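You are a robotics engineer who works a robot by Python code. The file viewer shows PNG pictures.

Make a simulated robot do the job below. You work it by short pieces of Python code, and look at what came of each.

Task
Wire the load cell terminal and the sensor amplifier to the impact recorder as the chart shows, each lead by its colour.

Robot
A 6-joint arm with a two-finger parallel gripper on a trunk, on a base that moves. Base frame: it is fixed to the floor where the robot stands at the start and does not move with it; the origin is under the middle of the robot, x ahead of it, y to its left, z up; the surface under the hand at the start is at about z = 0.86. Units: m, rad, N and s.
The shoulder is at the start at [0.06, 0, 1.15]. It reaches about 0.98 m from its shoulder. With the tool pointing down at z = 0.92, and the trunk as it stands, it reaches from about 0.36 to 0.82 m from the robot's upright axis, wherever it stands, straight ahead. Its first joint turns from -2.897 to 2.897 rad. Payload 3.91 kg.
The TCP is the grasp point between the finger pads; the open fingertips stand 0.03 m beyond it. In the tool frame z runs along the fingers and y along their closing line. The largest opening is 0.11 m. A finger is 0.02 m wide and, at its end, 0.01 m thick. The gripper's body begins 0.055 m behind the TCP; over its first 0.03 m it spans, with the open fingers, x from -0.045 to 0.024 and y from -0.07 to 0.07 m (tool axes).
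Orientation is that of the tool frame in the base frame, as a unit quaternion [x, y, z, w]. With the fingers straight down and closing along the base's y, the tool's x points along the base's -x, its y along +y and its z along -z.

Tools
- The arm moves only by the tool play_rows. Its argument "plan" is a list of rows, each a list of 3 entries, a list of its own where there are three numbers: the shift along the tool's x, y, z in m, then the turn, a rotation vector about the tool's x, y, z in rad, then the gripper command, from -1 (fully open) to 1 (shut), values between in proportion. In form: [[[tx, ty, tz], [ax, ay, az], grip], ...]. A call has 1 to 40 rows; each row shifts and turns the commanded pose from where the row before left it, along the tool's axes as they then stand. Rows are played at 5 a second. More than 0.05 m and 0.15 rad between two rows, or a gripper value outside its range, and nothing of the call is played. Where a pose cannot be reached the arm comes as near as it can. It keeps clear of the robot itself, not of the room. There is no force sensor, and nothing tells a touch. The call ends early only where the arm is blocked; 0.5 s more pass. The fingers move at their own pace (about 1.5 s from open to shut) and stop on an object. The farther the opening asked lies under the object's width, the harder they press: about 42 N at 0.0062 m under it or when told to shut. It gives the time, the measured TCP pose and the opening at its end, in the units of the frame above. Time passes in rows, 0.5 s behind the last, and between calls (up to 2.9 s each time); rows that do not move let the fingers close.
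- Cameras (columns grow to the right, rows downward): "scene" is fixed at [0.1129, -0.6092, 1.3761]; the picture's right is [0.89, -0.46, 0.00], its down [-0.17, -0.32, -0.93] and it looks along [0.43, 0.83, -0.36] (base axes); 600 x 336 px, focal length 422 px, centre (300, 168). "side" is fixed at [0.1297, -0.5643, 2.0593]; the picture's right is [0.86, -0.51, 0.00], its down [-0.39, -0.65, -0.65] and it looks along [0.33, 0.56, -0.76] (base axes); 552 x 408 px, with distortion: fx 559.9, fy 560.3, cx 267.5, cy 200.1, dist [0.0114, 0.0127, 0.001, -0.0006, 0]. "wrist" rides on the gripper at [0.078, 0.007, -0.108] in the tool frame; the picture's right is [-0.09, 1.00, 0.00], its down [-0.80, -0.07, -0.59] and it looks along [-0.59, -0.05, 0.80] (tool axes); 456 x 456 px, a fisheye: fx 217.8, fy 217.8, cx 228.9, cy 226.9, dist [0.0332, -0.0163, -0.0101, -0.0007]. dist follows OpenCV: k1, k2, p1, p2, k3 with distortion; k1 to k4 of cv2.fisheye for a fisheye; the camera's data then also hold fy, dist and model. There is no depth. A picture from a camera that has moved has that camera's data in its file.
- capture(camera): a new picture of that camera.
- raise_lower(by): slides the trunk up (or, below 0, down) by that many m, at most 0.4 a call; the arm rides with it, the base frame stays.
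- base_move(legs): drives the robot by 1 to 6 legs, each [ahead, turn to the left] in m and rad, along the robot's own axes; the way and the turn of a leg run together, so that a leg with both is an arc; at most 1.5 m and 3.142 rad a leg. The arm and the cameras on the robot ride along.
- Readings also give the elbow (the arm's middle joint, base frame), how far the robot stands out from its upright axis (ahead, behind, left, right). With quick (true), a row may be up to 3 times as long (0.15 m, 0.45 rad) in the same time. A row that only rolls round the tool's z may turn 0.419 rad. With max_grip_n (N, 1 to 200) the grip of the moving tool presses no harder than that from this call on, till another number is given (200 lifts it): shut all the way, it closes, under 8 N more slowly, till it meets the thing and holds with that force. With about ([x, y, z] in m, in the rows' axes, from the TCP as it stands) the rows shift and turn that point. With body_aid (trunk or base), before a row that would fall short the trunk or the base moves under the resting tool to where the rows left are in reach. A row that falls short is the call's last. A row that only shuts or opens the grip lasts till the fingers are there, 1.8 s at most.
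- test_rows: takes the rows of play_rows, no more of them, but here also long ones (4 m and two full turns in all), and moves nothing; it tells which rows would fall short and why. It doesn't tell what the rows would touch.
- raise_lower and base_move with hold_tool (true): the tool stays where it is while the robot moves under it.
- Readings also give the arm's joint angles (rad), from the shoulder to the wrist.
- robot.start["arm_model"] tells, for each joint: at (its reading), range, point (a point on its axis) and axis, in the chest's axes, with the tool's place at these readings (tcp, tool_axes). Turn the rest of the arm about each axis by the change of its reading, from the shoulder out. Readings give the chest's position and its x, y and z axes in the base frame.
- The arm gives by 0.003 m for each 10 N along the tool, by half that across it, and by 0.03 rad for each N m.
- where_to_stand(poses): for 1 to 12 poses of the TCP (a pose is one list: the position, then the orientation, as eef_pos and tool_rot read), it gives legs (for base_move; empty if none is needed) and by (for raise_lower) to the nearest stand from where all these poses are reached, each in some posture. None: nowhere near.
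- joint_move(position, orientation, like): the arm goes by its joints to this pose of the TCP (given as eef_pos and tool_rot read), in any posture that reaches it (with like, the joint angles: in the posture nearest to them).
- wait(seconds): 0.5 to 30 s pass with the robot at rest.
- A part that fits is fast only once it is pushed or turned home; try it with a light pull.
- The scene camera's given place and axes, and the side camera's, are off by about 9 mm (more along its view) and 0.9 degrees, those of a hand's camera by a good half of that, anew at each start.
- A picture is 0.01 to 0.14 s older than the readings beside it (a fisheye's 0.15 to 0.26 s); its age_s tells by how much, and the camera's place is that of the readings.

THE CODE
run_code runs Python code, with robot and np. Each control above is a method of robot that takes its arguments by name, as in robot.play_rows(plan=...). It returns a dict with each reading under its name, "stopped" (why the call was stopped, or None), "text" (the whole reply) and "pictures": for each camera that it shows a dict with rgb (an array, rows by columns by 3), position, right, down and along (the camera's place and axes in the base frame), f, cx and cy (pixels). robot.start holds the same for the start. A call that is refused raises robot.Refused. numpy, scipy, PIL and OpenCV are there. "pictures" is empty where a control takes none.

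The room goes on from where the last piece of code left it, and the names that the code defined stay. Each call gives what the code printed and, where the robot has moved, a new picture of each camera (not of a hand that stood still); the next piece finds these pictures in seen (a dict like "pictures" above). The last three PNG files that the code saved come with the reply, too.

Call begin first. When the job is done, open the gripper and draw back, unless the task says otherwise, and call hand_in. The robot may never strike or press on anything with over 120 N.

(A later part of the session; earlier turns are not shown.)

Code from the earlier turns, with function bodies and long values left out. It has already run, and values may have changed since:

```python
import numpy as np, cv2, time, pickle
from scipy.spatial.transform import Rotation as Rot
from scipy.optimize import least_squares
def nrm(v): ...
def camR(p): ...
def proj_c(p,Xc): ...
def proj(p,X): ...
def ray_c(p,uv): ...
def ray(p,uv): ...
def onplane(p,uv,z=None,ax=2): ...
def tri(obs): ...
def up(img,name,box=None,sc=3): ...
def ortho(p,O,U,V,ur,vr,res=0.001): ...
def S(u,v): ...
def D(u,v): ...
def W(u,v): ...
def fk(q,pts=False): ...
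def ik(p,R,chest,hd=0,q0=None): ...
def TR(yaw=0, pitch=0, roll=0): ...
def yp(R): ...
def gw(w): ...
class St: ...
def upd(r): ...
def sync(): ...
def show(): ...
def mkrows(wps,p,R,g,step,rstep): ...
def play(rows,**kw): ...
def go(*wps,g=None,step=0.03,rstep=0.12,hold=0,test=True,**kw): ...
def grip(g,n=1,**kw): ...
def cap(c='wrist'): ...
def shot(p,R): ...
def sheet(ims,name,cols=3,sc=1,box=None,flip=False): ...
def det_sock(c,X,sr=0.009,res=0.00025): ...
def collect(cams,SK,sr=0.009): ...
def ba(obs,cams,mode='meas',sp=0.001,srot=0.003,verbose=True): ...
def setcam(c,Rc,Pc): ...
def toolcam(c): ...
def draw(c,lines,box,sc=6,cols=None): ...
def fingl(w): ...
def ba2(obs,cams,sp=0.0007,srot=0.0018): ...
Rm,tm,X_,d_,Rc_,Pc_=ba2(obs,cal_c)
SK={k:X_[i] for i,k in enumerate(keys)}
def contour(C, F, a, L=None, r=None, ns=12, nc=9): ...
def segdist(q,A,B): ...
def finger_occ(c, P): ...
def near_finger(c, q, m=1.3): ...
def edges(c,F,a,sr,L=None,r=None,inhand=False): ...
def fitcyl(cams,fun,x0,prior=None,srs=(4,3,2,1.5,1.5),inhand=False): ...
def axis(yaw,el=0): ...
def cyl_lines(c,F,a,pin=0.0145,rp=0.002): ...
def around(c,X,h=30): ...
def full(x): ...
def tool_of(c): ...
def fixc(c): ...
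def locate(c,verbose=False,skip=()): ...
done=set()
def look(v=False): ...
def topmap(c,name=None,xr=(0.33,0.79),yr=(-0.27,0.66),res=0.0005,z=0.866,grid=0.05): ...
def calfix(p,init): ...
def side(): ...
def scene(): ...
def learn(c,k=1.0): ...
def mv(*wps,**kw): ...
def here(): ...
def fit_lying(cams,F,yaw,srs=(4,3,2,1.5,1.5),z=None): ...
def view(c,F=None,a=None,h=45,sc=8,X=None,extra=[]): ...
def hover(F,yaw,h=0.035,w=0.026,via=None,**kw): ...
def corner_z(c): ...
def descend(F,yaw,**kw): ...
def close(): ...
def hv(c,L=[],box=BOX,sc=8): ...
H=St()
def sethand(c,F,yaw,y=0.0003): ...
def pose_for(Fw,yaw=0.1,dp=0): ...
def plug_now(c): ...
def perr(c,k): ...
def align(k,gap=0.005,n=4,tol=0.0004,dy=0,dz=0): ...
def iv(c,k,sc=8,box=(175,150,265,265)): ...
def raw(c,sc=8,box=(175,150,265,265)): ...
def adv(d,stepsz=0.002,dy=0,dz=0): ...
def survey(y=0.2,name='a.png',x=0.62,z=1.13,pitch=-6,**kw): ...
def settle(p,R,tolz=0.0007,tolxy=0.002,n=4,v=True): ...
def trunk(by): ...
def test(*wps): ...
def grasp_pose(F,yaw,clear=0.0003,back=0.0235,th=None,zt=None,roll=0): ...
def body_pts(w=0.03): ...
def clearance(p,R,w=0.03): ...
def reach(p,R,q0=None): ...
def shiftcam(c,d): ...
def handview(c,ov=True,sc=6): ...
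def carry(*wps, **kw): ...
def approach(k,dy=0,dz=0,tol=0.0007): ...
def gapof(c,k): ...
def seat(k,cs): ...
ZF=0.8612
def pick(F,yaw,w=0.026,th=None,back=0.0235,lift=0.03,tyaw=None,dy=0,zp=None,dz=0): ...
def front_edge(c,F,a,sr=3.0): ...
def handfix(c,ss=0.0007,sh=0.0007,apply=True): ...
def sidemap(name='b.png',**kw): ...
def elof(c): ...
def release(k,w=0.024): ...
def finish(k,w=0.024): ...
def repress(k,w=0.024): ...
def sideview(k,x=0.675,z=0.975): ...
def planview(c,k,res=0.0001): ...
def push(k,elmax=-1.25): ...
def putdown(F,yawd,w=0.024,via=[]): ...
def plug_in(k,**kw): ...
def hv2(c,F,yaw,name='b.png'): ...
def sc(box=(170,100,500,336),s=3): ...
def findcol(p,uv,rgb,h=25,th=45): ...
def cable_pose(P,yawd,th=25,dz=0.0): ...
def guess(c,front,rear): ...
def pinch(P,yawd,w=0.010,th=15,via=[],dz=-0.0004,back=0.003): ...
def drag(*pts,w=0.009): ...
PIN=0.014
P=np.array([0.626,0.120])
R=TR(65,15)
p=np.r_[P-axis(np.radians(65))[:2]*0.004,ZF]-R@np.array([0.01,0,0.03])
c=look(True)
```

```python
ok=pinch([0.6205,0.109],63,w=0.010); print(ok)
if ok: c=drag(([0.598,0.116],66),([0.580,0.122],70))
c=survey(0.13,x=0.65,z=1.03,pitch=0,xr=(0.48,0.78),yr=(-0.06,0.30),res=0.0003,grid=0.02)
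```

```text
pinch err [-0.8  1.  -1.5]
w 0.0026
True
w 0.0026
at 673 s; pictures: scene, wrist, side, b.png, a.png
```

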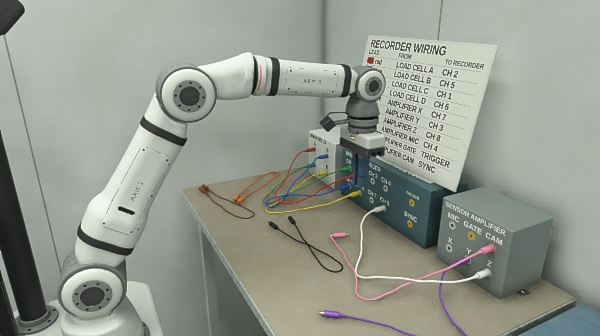

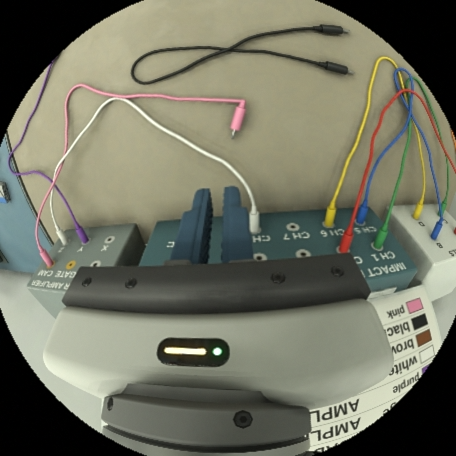

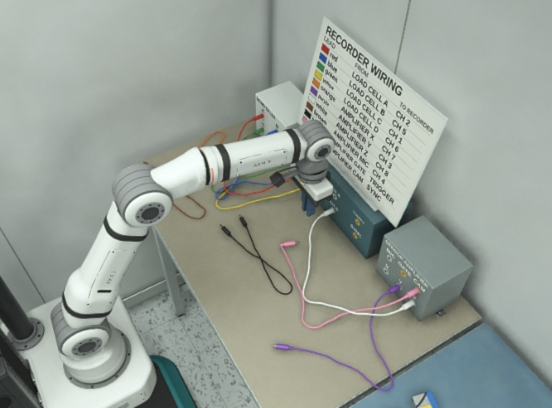

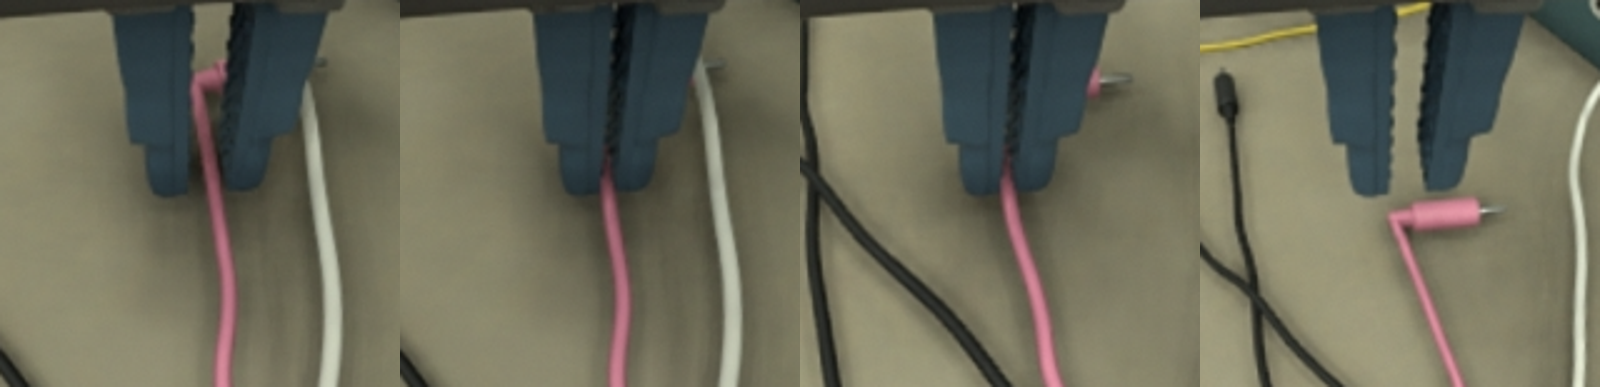

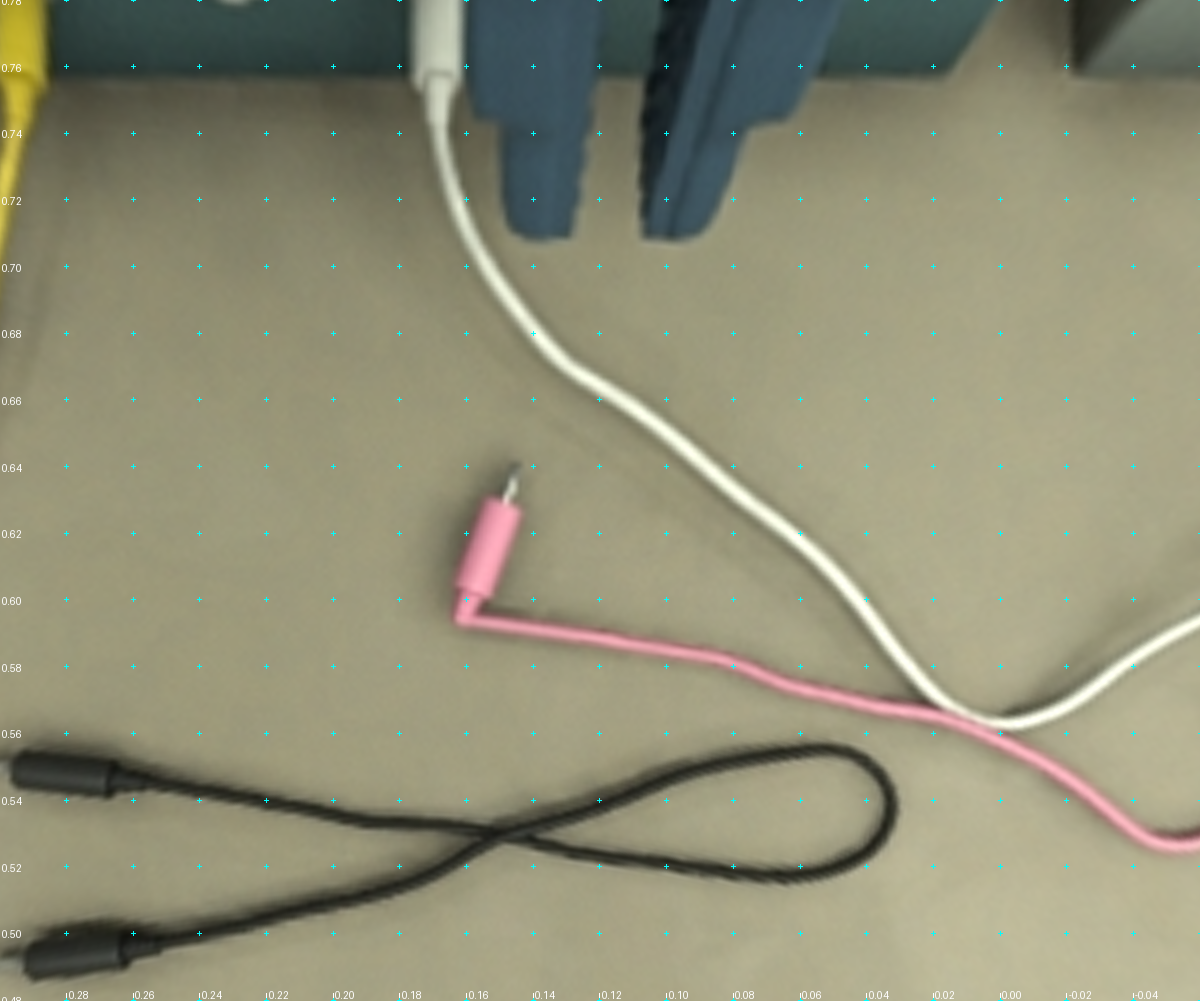

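```python
c,F,yaw=hover([0.628,0.149],np.radians(-19),w=0.023,via=[([0.61,0.15,1.0],TR(-19,25))]); hv2(c,F,yaw)
ok=pick(F,yaw,w=0.023)
if ok:
    carry(([0.63,0.14,0.935],-10),([0.70,0.08,0.935],0),([0.703,0.068,0.910],0),step=0.012,hold=2)
    c=look(True); perr(c,'SYNC'); tc=setcam(c,Rm,tm); handfix(c,apply=False)
    sheet([np.ascontiguousarray(draw(tc,L,(198,180,243,232),12)[::-1,::-1]) for L in ([],cyl_lines(tc,H.F,H.a,pin=PIN))],'c.png',2)
```

```text
plug [0.6299 0.1473 0.8666] -23.2 n 34 med 0.1 shift [ 1.9 -1.7  0. ]
pre [0.4 0.2 5.2] ns 0
down [-0.2 -1.6  1.8] corner 1.9
down2 corner -0.6
width 0.0108
corner -0.9
refit [-0.3  1.9  0. ] 1.6 33
handfix edge px 3.1 grad 26 ds,dh mm [1.1  1.85]
handfix edge px 3.1 grad 28 ds,dh mm [1.1  1.85]
hand [-0.0125  0.0001  0.0338] 25.11 w 0.0108
  locate n 3 d [ 0.2 -0.1 -0.4] [-0.02  0.01 -0.03] res 0.02
   tip-socket mm [-40.8  -1.2   4.7] front gap 54.8 yaw,el [-0.15 -0.09] ns 3
handfix edge px -0.2 grad 12 ds,dh mm [-0.07 -0.12]
at 684 s; pictures: scene, wrist, side, b.png, a.png, c.png
```

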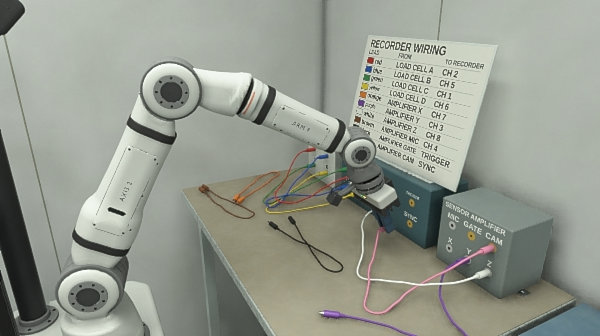

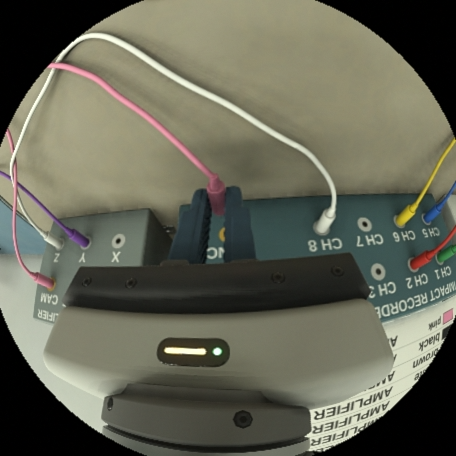

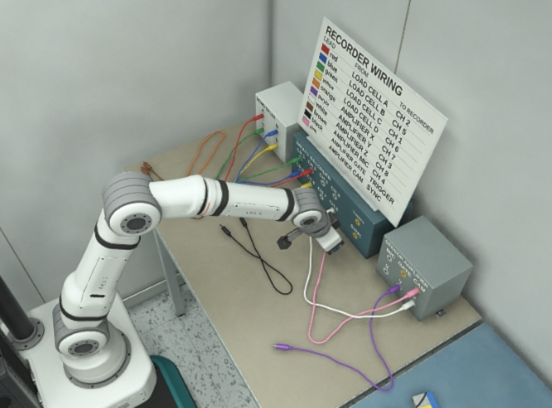

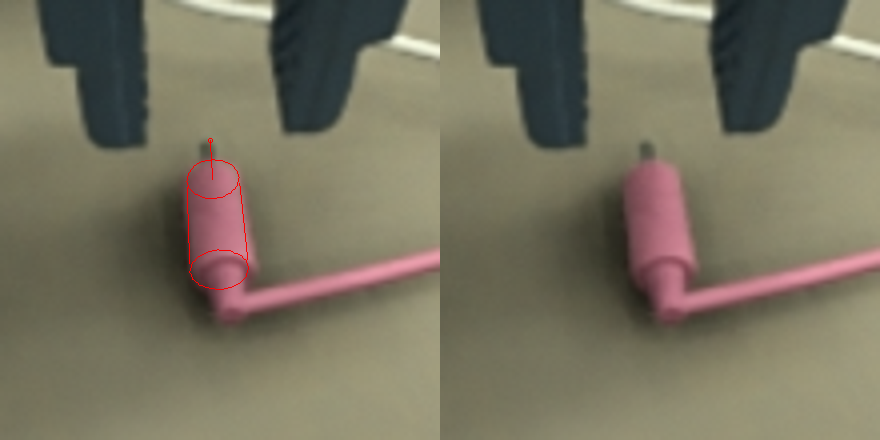

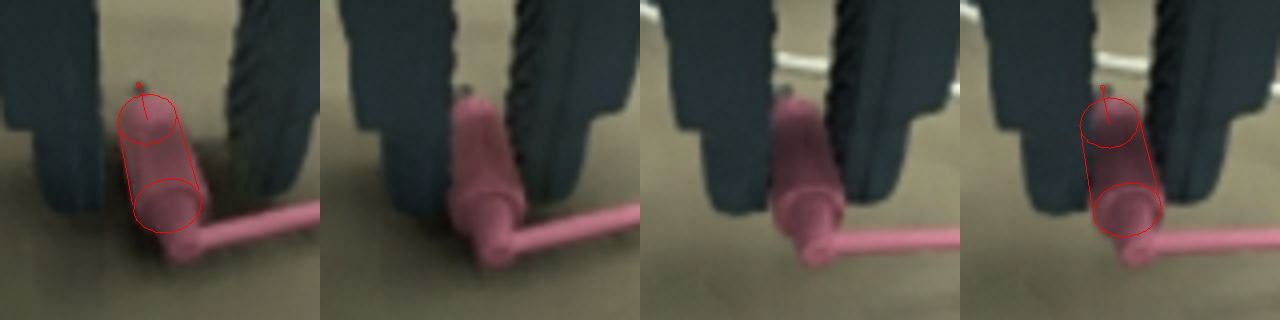

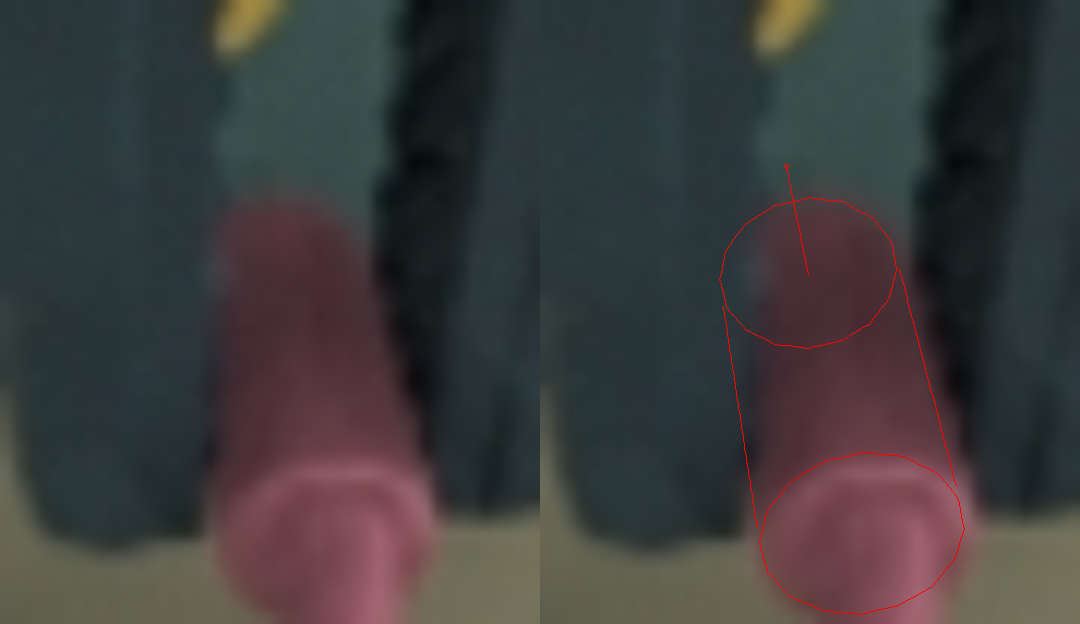

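```python
learn(c)
c=plug_in('SYNC',tol=0.0005); print(done)
if 'SYNC' in done: c=survey(0.2,x=0.60,z=1.15,res=0.0006)
```

```text
tip-socket mm [-18.7  -0.4   0.7] front gap 32.7 yaw,el [-0.01  0.14] ns 3
   tip-socket mm [-12.2  -0.3  -0.9] front gap 26.2 yaw,el [-0.08 -0.19] ns 3
   tip-socket mm [-6.5  0.1 -0.2] front gap 20.5 yaw,el [0.43 0.01] ns 3
   tip-socket mm [-3.1 -0.  -0. ] front gap 17.1 yaw,el [-0.07 -0.23] ns 4
  cmd 7.1 depth 3.7 gap 10.3 y 0.1 z -0.2 el -0.36
  cmd 11.1 depth 6.8 gap 7.2 y 0.3 z -1.5 el -0.64
  cmd 19.3 depth 12.4 gap 1.6 y 0.2 z -1.5 el -0.71
  cmd 21.3 depth 13.6 gap 0.4 y 0.2 z -1.5 el -0.64
  cmd 23.3 depth 15.8 gap -1.8 y 0.3 z -1.5 el -0.56
  cmd 25.3 depth 16.7 gap -2.7 y 0.3 z -1.5 el -0.68
  cmd 27.3 depth 16.7 gap -2.7 y 0.3 z -1.5 el -0.92
  cmd 29.3 depth 16.6 gap -2.6 y 0.4 z -1.6 el -1.26
home gap -2.6 w 0.0108
pull: moved -0.1 el -0.06
re-press 0.0 el -1.24
relax -0.1 el -0.28
seat offset mm -0.34 71
{'B', 'CAM', 'SYNC', 'CH1', 'Z', 'CH6', 'D', 'CH5', 'CH2', 'CH8', 'C', 'A', 'Y'}
at 702 s; pictures: scene, wrist, side, c.png, a.png
```

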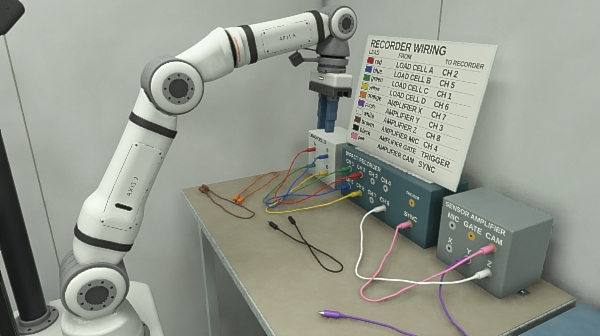

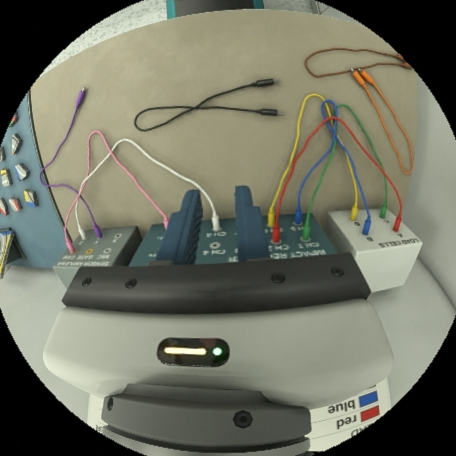

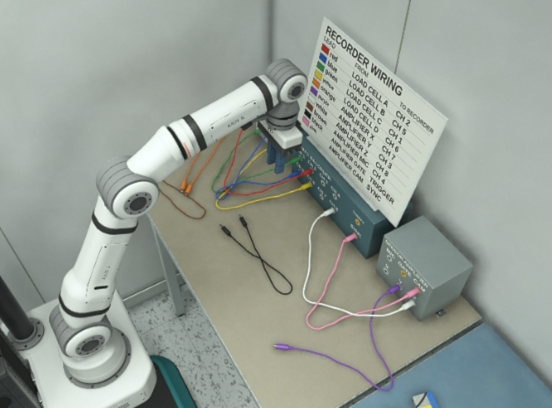

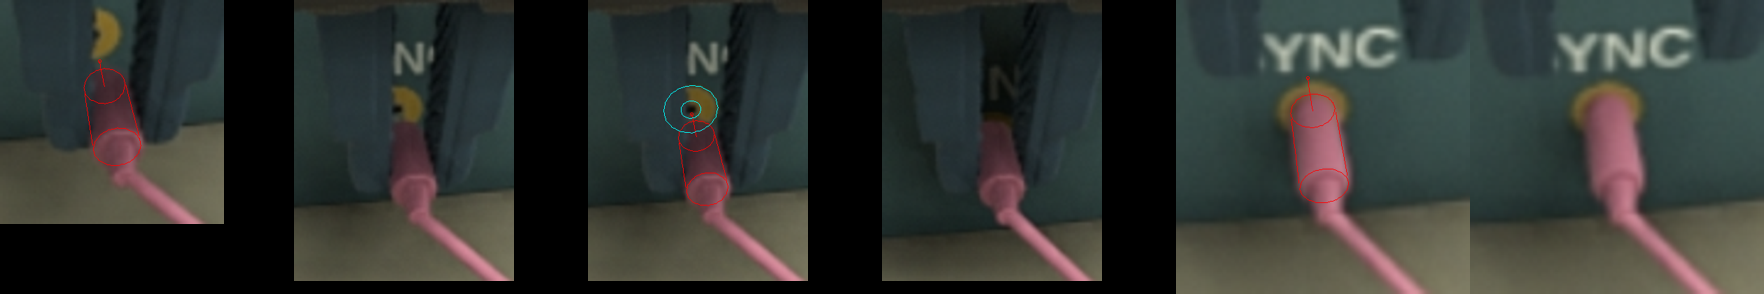

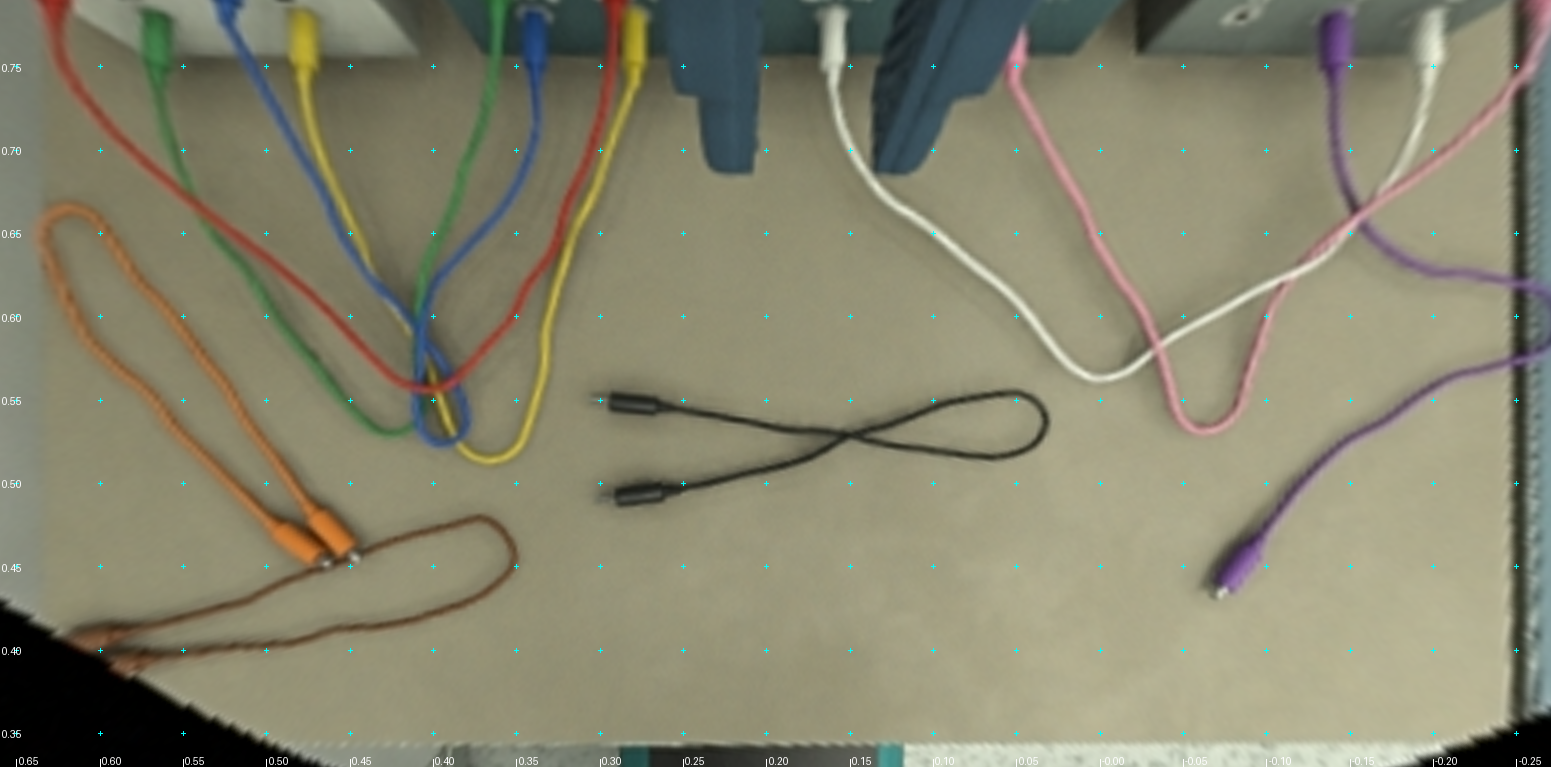

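```python
import dis
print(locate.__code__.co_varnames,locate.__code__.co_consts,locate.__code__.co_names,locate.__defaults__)
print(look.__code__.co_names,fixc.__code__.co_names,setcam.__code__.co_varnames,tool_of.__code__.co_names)
print({k:v.round(4) for k,v in SK.items()})
REF={}
for nm,y in (('ch',0.195),('tr',0.07),('amp',-0.075)):
    p=np.array([0.695,y,1.012]); R=TR(0,25); print(clearance(p,R,0.06))
    mv((p+[-0.02,0,0.03],R),(p,R),g=gw(0.07),hold=3); REF[nm]=look(True)
def pano(c,yr,zr=(0.88,1.01),res=0.00025,x=0.7606):
    return ortho(c,[x,0,0],[0,-1,0],[0,0,-1],(-yr[1],-yr[0]),(-zr[1],-zr[0]),res)
sheet([pano(REF['ch'],(0.10,0.30)),pano(REF['tr'],(-0.03,0.17)),pano(REF['amp'],(-0.20,0.0))],'a.png',2)
```

```text
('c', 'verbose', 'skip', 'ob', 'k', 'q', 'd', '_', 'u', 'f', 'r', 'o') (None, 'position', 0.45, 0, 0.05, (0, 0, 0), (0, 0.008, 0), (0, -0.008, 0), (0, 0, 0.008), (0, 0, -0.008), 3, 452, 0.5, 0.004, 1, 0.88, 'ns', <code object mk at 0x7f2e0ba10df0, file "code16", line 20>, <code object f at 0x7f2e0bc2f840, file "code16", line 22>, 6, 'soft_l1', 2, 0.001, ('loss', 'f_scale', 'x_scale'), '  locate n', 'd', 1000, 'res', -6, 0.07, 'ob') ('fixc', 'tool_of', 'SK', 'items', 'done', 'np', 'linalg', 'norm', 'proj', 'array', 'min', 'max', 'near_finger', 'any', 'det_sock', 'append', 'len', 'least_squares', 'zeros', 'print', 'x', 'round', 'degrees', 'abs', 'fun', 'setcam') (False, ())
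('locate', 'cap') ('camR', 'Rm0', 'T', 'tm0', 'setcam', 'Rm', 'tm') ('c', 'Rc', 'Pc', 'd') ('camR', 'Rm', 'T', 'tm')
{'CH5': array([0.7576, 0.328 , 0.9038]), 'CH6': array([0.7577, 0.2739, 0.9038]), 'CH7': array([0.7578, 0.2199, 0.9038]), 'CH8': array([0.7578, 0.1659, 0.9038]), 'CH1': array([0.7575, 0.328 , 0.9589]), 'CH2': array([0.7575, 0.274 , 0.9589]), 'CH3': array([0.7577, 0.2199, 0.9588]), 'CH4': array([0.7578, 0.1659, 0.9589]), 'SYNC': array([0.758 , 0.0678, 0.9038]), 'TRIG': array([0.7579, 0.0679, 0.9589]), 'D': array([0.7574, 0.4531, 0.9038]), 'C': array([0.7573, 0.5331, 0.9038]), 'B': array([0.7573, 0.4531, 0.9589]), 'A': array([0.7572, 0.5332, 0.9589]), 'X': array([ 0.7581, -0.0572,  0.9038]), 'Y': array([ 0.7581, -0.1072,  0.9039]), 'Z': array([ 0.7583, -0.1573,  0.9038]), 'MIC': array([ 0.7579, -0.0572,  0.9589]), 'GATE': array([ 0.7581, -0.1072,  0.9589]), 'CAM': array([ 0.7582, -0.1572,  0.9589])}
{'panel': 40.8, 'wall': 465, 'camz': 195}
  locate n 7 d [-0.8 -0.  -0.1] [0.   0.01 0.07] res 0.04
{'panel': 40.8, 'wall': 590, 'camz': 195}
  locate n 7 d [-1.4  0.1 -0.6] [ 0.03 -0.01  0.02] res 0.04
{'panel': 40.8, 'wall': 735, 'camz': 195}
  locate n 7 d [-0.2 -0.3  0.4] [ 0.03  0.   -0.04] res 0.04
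at 708 s; pictures: scene, wrist, side, a.png
```

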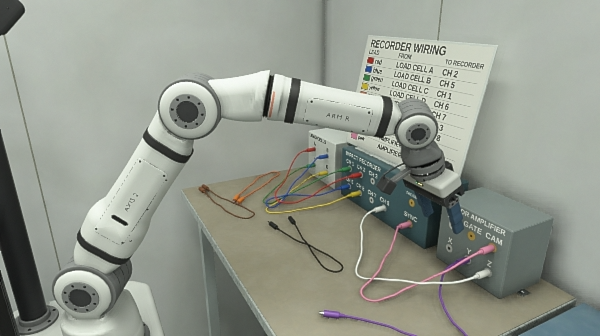

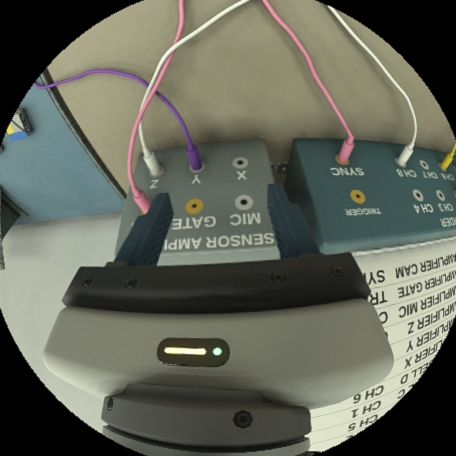

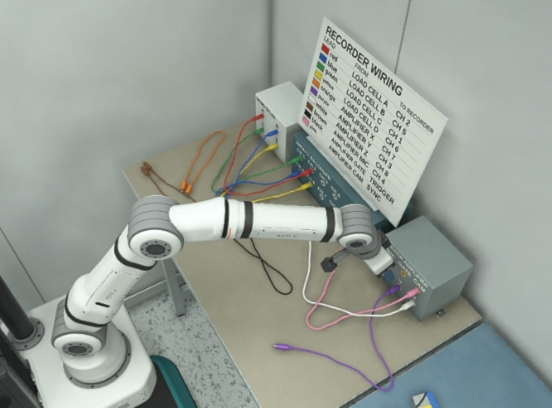

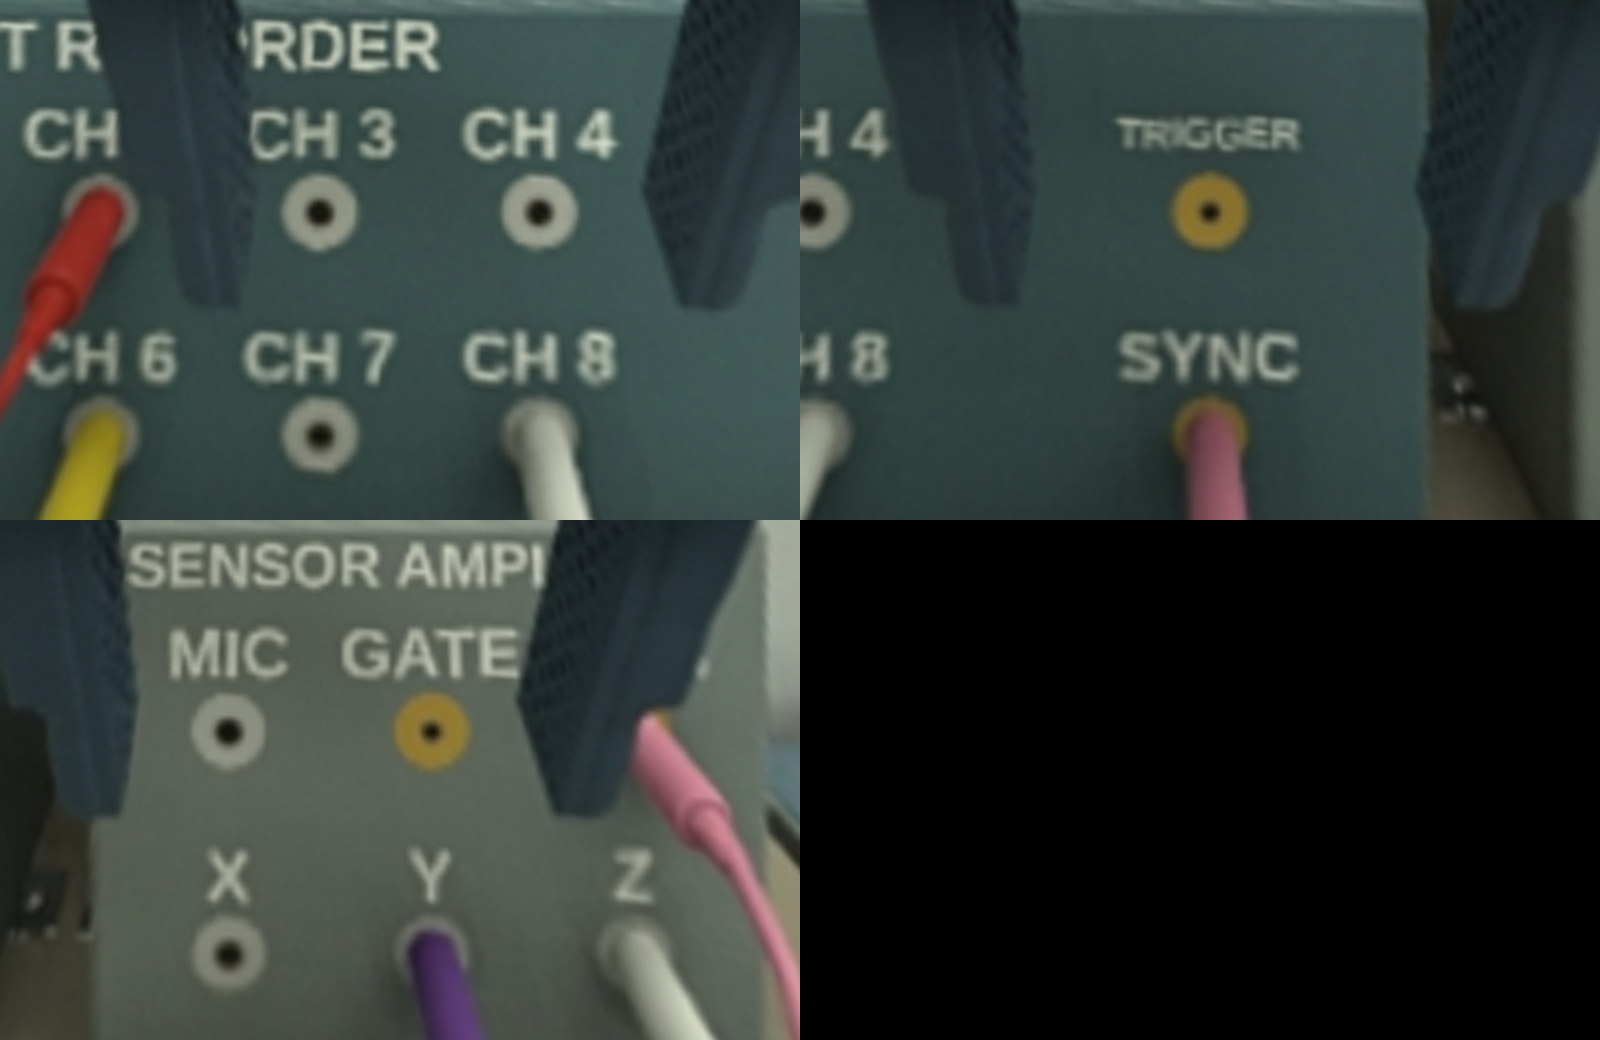

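```python
for nm,y in (('amp2',-0.125),('ch2',0.25)):
    p=np.array([0.695,y,1.014]); R=TR(0,25)
    p0,_=here(); mv((np.r_[0.67,p0[1],1.04],R),(p+[-0.025,0,0.03],R),(p,R),g=gw(0.07),hold=3); REF[nm]=look(True)
print(REF['ch']['ob'][:2])
code='''
XL=0.7606; LRES=0.0004
def gray_patch(c,X,hy,hz):
    us=np.arange(-hy,hy+1)*LRES; vs=np.arange(-hz,hz+1)*LRES; uu,vv=np.meshgrid(us,vs)
    P=X+uu.reshape(-1,1)*np.array([0,-1,0])+vv.reshape(-1,1)*np.array([0,0,-1]); q=proj(c,P)
    if '_g' not in c: c['_g']=c['rgb'].astype(np.float32).min(2)
    q=q.astype(np.float32).reshape(len(vs),len(us),2)
    return cv2.GaussianBlur(cv2.remap(c['_g'],q[...,0],q[...,1],cv2.INTER_CUBIC),(0,0),1.0)
def lab_vis(c,X,hy,hz):
    P=np.array([X+[0,a*hy*LRES,b*hz*LRES] for a in (-1,0,1) for b in (-1,0,1)]); q=proj(c,P)
    return q.min()>3 and q.max()<452 and not near_finger(c,q,1.5).any() and np.linalg.norm(X-c['position'])<0.24
def det_lab(c,L,sr=10):
    nm,X,hy,hz,T=L
    if not lab_vis(c,X,hy,hz): return None
    M=cv2.matchTemplate(gray_patch(c,X,hy+sr,hz+sr),T,cv2.TM_CCOEFF_NORMED); i,j=np.unravel_index(M.argmax(),M.shape)
    if M[i,j]<0.88 or min(i,j)==0 or max(i,j)==2*sr: return None
    di=0.5*(M[i-1,j]-M[i+1,j])/(M[i-1,j]-2*M[i,j]+M[i+1,j]); dj=0.5*(M[i,j-1]-M[i,j+1])/(M[i,j-1]-2*M[i,j]+M[i,j+1])
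    o=np.array([0,-(j+dj-sr),-(i+di-sr)])*LRES
    return proj(c,X+o),o,M[i,j]
def locate2(c0,v=False,sock=True):
    c=locate(c0,False); c1=fixc(c0); tp,Rt=tool_of(c1)
    ob=[(SK[o[0]] if isinstance(o[0],str) else o[0],o[1],0.15) for o in c.get('ob',[])] if sock else []
    nl=0
    for L in LAB:
        d=det_lab(c,L)
        if d is not None: ob.append((L[1],d[0],0.25)); nl+=1
    if nl==0: return c
    X=np.array([o[0] for o in ob]); U=np.array([o[1] for o in ob]); S=np.array([o[2] for o in ob])[:,None]
    def mk(x):
        R=Rot.from_rotvec(x[3:]).as_matrix()@Rt; return setcam(c,R@Rm,tp+x[:3]+R@tm)
    r=least_squares(lambda x:np.r_[((proj(mk(x),X)-U)/S).ravel(),x[:3]/0.002,x[3:]/np.radians(0.1)],np.zeros(6),loss='soft_l1',f_scale=2,x_scale=0.001)
    o=mk(r.x); o['ns']=len(ob); o['nl']=nl
    if v: print('  locate2 sock',len(ob)-nl,'lab',nl,'d',(r.x[:3]*1000).round(1),np.degrees(r.x[3:]).round(2),'res',np.abs(proj(o,X)-U).mean().round(2),'vs sock',((tool_of(o)[0]-tool_of(c)[0])*1000).round(1))
    return o
'''
open('libJ.py','w').write(code); exec(code)
LAB=[]
def addlab(nm,y,z,w,refs,h=0.016):
    X=np.array([XL,y,z]); hy=int(w/2/LRES); hz=int(h/2/LRES)
    for r in refs:
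        if lab_vis(REF[r],X,hy,hz): LAB.append((nm,X,hy,hz,gray_patch(REF[r],X,hy,hz))); return
    print('no view',nm)
for k,refs in (('CH2',['ch2']),('CH3',['ch2','ch']),('CH4',['ch']),('CH6',['ch2']),('CH7',['ch','ch2']),('CH8',['ch']),('SYNC',['tr']),('TRIG',['tr']),('MIC',['amp']),('GATE',['amp2','amp']),('CAM',['amp2'])):
    for s in (1,-1): addlab(k+'%+d'%s,SK[k][1]+s*0.010,SK[k][2]+0.0195,0.021,refs)
for k,refs in (('X',['amp']),('Y',['amp']),('Z',['amp2'])): addlab(k,SK[k][1],SK[k][2]+0.0195,0.016,refs)
for y,refs in ((-0.05,['amp']),(-0.075,['amp']),(-0.105,['amp2','amp']),(-0.135,['amp2']),(-0.16,['amp2']),(0.205,['ch']),(0.23,['ch2']),(0.26,['ch2'])): addlab('T%g'%y,y,0.999,0.024,refs,h=0.015)
print(len(LAB))
sheet([np.dstack([np.clip(L[4],0,255).astype(np.uint8)]*3) for L in LAB],'a.png',11,2)
for nm,c in REF.items():
    print(nm,[(L[0],(d[1][1:]*1000).round(1).tolist()) for L in LAB for d in [det_lab(c,L)] if d is not None and np.abs(d[1]).max()>1e-4])
c0=cap(); locate(c0,True); locate2(c0,True); _=locate2(c0,True,sock=False)
```

```text
locate n 5 d [-0.3 -0.4 -1. ] [-0.06  0.04 -0.04] res 0.02
  locate n 6 d [-0.8 -1.1 -0.1] [ 0.02 -0.01  0.01] res 0.07
[('CH7', array([246.4628, 163.4716])), ('CH3', array([251.0589, 202.9027]))]
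no view CH2+1
no view CH6+1
no view CH6-1
no view CH7+1
no view CH7-1
no view CH8+1
no view CH8-1
no view SYNC-1
no view CAM-1
no view X
no view Y
no view Z
21
ch [('CH3-1', [0.8, 0.1])]
tr [('CH4+1', [1.9, 0.0]), ('T0.205', [1.8, 0.0])]
amp [('GATE+1', [-0.6, 0.1]), ('T-0.105', [-0.6, 0.0])]
amp2 []
ch2 [('T0.205', [-0.8, -0.0])]
  locate n 6 d [-0.9 -1.1 -0.1] [ 0.03 -0.01  0.02] res 0.07
  locate2 sock 6 lab 6 d [-0.7 -1.1 -0.2] [ 0.    0.01 -0.01] res 0.06 vs sock [ 0.2  0.1 -0.1]
  locate2 sock 0 lab 6 d [-0.  -1.1 -0.5] [-0.01  0.01  0.  ] res 0.11 vs sock [ 0.8  0.  -0.4]
at 714 s; pictures: scene, wrist, side, a.png
```

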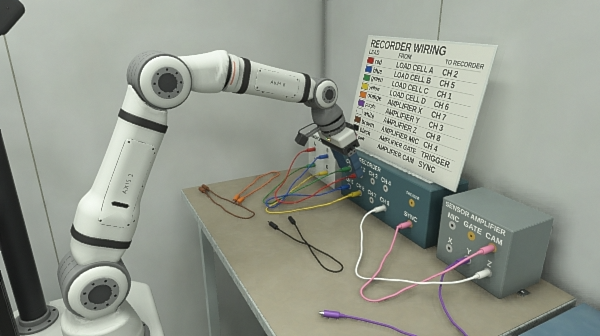

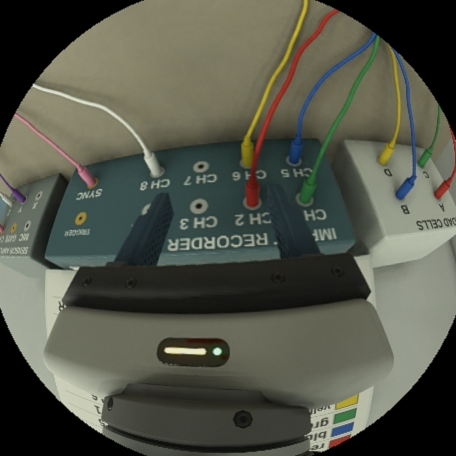

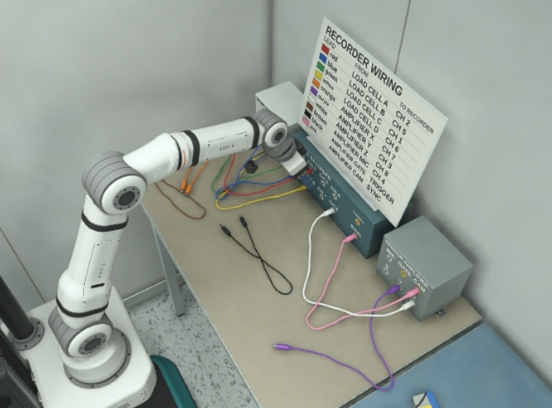

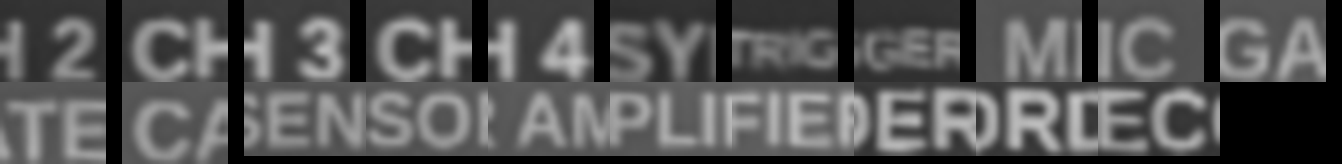

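```python
code=code.replace("XL=0.7606","XL=0.7580").replace("<0.24","<0.29"); open('libJ.py','w').write(code); exec(code)
def build():
    LAB.clear()
    for k,refs in (('CH2',['ch2']),('CH3',['ch2','ch']),('CH4',['ch']),('CH6',['ch2']),('CH7',['ch','ch2']),('CH8',['ch']),('SYNC',['tr']),('TRIG',['tr']),('MIC',['amp']),('GATE',['amp2','amp']),('CAM',['amp2'])):
        for s in (1,-1):
            if (k,s) in (('CH6',1),('CH2',1)): continue
            addlab(k+'%+d'%s,SK[k][1]+s*0.010,SK[k][2]+0.0208,0.021,refs,h=0.0165)
    for k,refs in (('X',['amp']),('Y',['amp']),('Z',['amp2'])): addlab(k,SK[k][1],SK[k][2]+0.0208,0.016,refs,h=0.0165)
    for y,refs in ((-0.05,['amp']),(-0.075,['amp']),(-0.105,['amp2','amp']),(-0.135,['amp2']),(-0.16,['amp2']),(0.205,['ch']),(0.23,['ch2']),(0.26,['ch2'])): addlab('T%g'%y,y,0.9995,0.024,refs,h=0.015)
build(); print(len(LAB))
sheet([np.dstack([np.clip(L[4],0,255).astype(np.uint8)]*3) for L in LAB],'a.png',11,2)
for nm,c in REF.items():
    print(nm,[(L[0],(d[1][1:]*1000).round(1).tolist()) for L in LAB for d in [det_lab(c,L)] if d is not None and np.abs(d[1]).max()>5e-5])
c0=cap(); locate(c0,True); locate2(c0,True); _=locate2(c0,True,sock=False)
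# stored pictures from the SYNC push
for c in H.L[:3]:
    print([(L[0],(d[1][1:]*1000).round(1).tolist(),round(float(d[2]),2)) for L in LAB for d in [det_lab(c,L)] if d is not None])
```

```text
no view CAM-1
30
ch [('CH3-1', [0.0, 0.1]), ('SYNC+1', [0.2, -0.0]), ('SYNC-1', [0.2, 0.1]), ('TRIG-1', [0.0, 0.1])]
tr [('CH2-1', [0.0, 0.1]), ('CH3+1', [0.1, 0.1]), ('CH4+1', [0.1, 0.0]), ('CH7-1', [-0.1, -0.0]), ('CH8-1', [-0.0, -0.1]), ('MIC-1', [0.1, 0.0]), ('GATE+1', [0.3, -0.0]), ('GATE-1', [0.4, 0.0]), ('X', [0.2, 0.0]), ('T-0.075', [0.3, -0.1]), ('T-0.105', [0.3, -0.1]), ('T0.23', [0.1, 0.0])]
amp [('SYNC+1', [-0.1, 0.0]), ('SYNC-1', [-0.1, 0.1]), ('TRIG+1', [-0.1, 0.0]), ('GATE+1', [0.1, 0.0]), ('Z', [0.1, -0.0]), ('T-0.105', [0.1, 0.0])]
amp2 [('TRIG+1', [-0.1, 0.0]), ('TRIG-1', [0.1, 0.0]), ('X', [-0.2, -0.0]), ('Y', [-0.1, 0.2])]
ch2 [('CH8-1', [0.1, 0.0]), ('TRIG+1', [-0.0, 0.1]), ('T0.205', [0.0, -0.1])]
  locate n 6 d [-0.8 -1.1 -0.1] [ 0.02 -0.01  0.01] res 0.07
  locate2 sock 6 lab 11 d [-0.8 -1.1 -0.1] [ 0.02 -0.    0.01] res 0.02 vs sock [-0. -0.  0.]
  locate2 sock 0 lab 11 d [-0.8 -1.1 -0.1] [ 0.01  0.   -0.  ] res 0.02 vs sock [0. 0. 0.]
[('CH2-1', [-0.1, -0.0], 0.98), ('CH3+1', [0.0, 0.0], 0.98), ('CH3-1', [0.0, -0.0], 0.99), ('CH6-1', [-0.2, 0.1], 0.97), ('CH7+1', [-0.0, 0.1], 0.98), ('CH7-1', [0.0, -0.1], 0.97), ('CH8+1', [0.1, 0.1], 0.96), ('CH8-1', [0.1, -0.0], 0.95), ('X', [0.3, -0.2], 0.98), ('Y', [0.3, -0.1], 0.97), ('T0.26', [-0.1, -0.1], 0.96)]
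[('CH2-1', [0.0, 0.1], 0.99), ('CH3+1', [0.0, 0.1], 0.98), ('CH3-1', [0.0, 0.0], 0.99), ('CH6-1', [-0.1, 0.1], 0.97), ('CH7+1', [-0.1, 0.1], 0.98), ('CH7-1', [-0.1, -0.2], 0.97), ('CH8+1', [0.0, 0.1], 0.96), ('CH8-1', [-0.0, 0.0], 0.95), ('X', [0.3, -0.1], 0.98), ('Y', [0.4, -0.1], 0.97)]
[('CH2-1', [-0.1, 0.0], 0.98), ('CH3+1', [-0.0, 0.1], 0.98), ('CH3-1', [-0.0, 0.0], 0.99), ('CH6-1', [-0.1, 0.1], 0.97), ('CH7+1', [-0.0, 0.1], 0.98), ('CH7-1', [-0.0, -0.1], 0.97), ('CH8+1', [0.1, 0.1], 0.96), ('CH8-1', [0.0, -0.0], 0.94), ('X', [0.4, -0.2], 0.98), ('Y', [0.4, -0.1], 0.97)]
at 714 s; pictures: a.png
```

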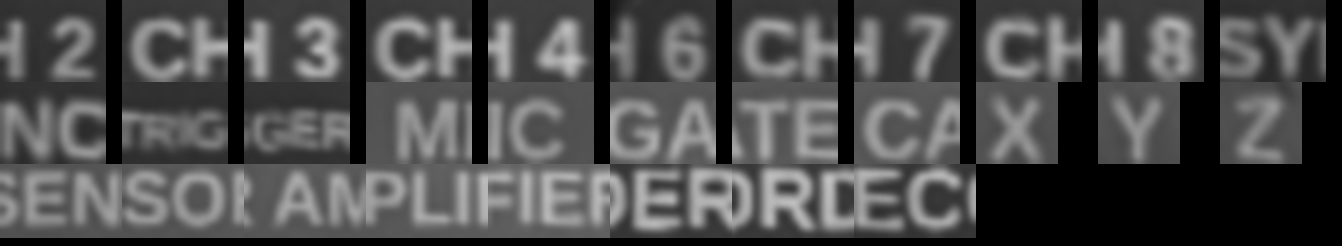

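```python
def look(v=False): return locate2(cap(),v)
open('libJ.py','a').write("def look(v=False): return locate2(cap(),v)\n")
p0,R0=here(); mv((p0+[-0.06,0,0.04],R0),g=gw(0.023))
c,F,yaw=hover([0.491,0.29],np.radians(98),w=0.023,via=[([0.50,0.26,1.02],TR(98,25))]); hv2(c,F,yaw)
```

```text
plug [0.4908 0.2916 0.8666] 97.1 n 37 med 0.12 shift [-0.2  1.6  0. ]
at 720 s; pictures: scene, wrist, side, b.png
```

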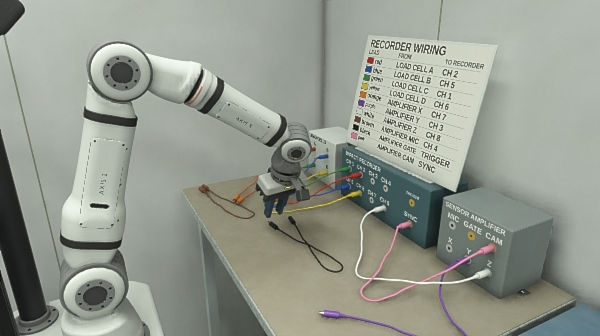

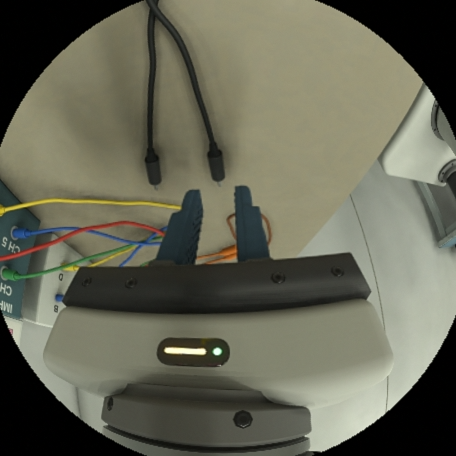

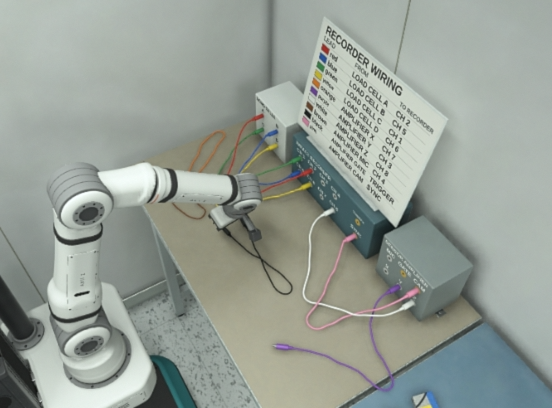

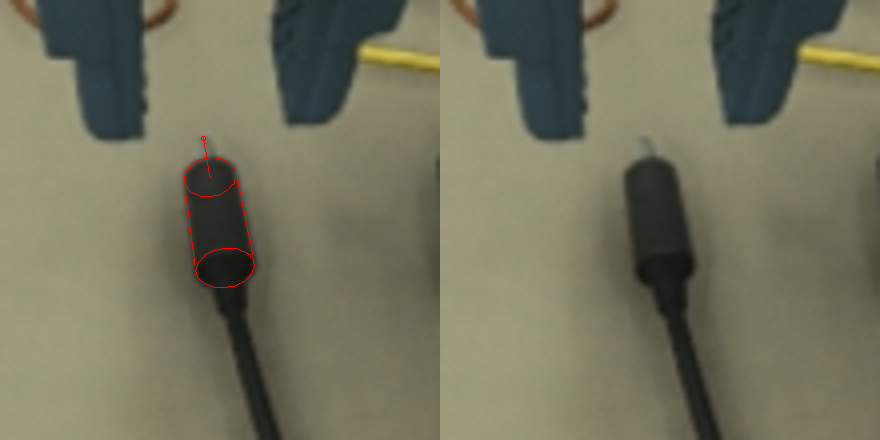

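```python
PIN=0.014
ok=pick(F,yaw,w=0.023)
if ok:
    W=[([0.55,0.285,0.935],85),([0.63,0.235,0.97],60),([0.69,0.14,0.975],28),([0.70,0.068,0.964],0)]
    print([clearance(*pose_for(w[0],w[1]))['panel'] for w in W])
    carry(*W,step=0.015,hold=2)
    c=look(True); perr(c,'TRIG'); tc=setcam(c,Rm,tm); handfix(c,apply=False)
    sheet([np.ascontiguousarray(draw(tc,L,(198,180,243,232),12)[::-1,::-1]) for L in ([],cyl_lines(tc,H.F,H.a,pin=PIN))],'c.png',2)
```

```text
pre [1.7 0.  7.7] ns 0
down [-0.1 -0.5 -0.6] corner -0.6
width 0.0107
corner -0.8
refit [-0.1 -1.8  0. ] 0.4 38
handfix edge px 0.5 grad 59 ds,dh mm [0.18 0.3 ]
handfix edge px 0.6 grad 67 ds,dh mm [0.21 0.36]
hand [-0.0128  0.0001  0.0339] 24.81 w 0.0106
[143.9, 106.6, 59.4, 61.7]
  locate2 sock 6 lab 9 d [ 0.4 -0.5 -0. ] [0.1  0.05 0.09] res 0.06 vs sock [-0.   0.3 -0. ]
   tip-socket mm [-43.7   1.5   4.8] front gap 57.7 yaw,el [-0.08  0.09] ns 15
handfix edge px 0.4 grad 51 ds,dh mm [0.14 0.24]
at 729 s; pictures: scene, wrist, side, a.png, c.png
```

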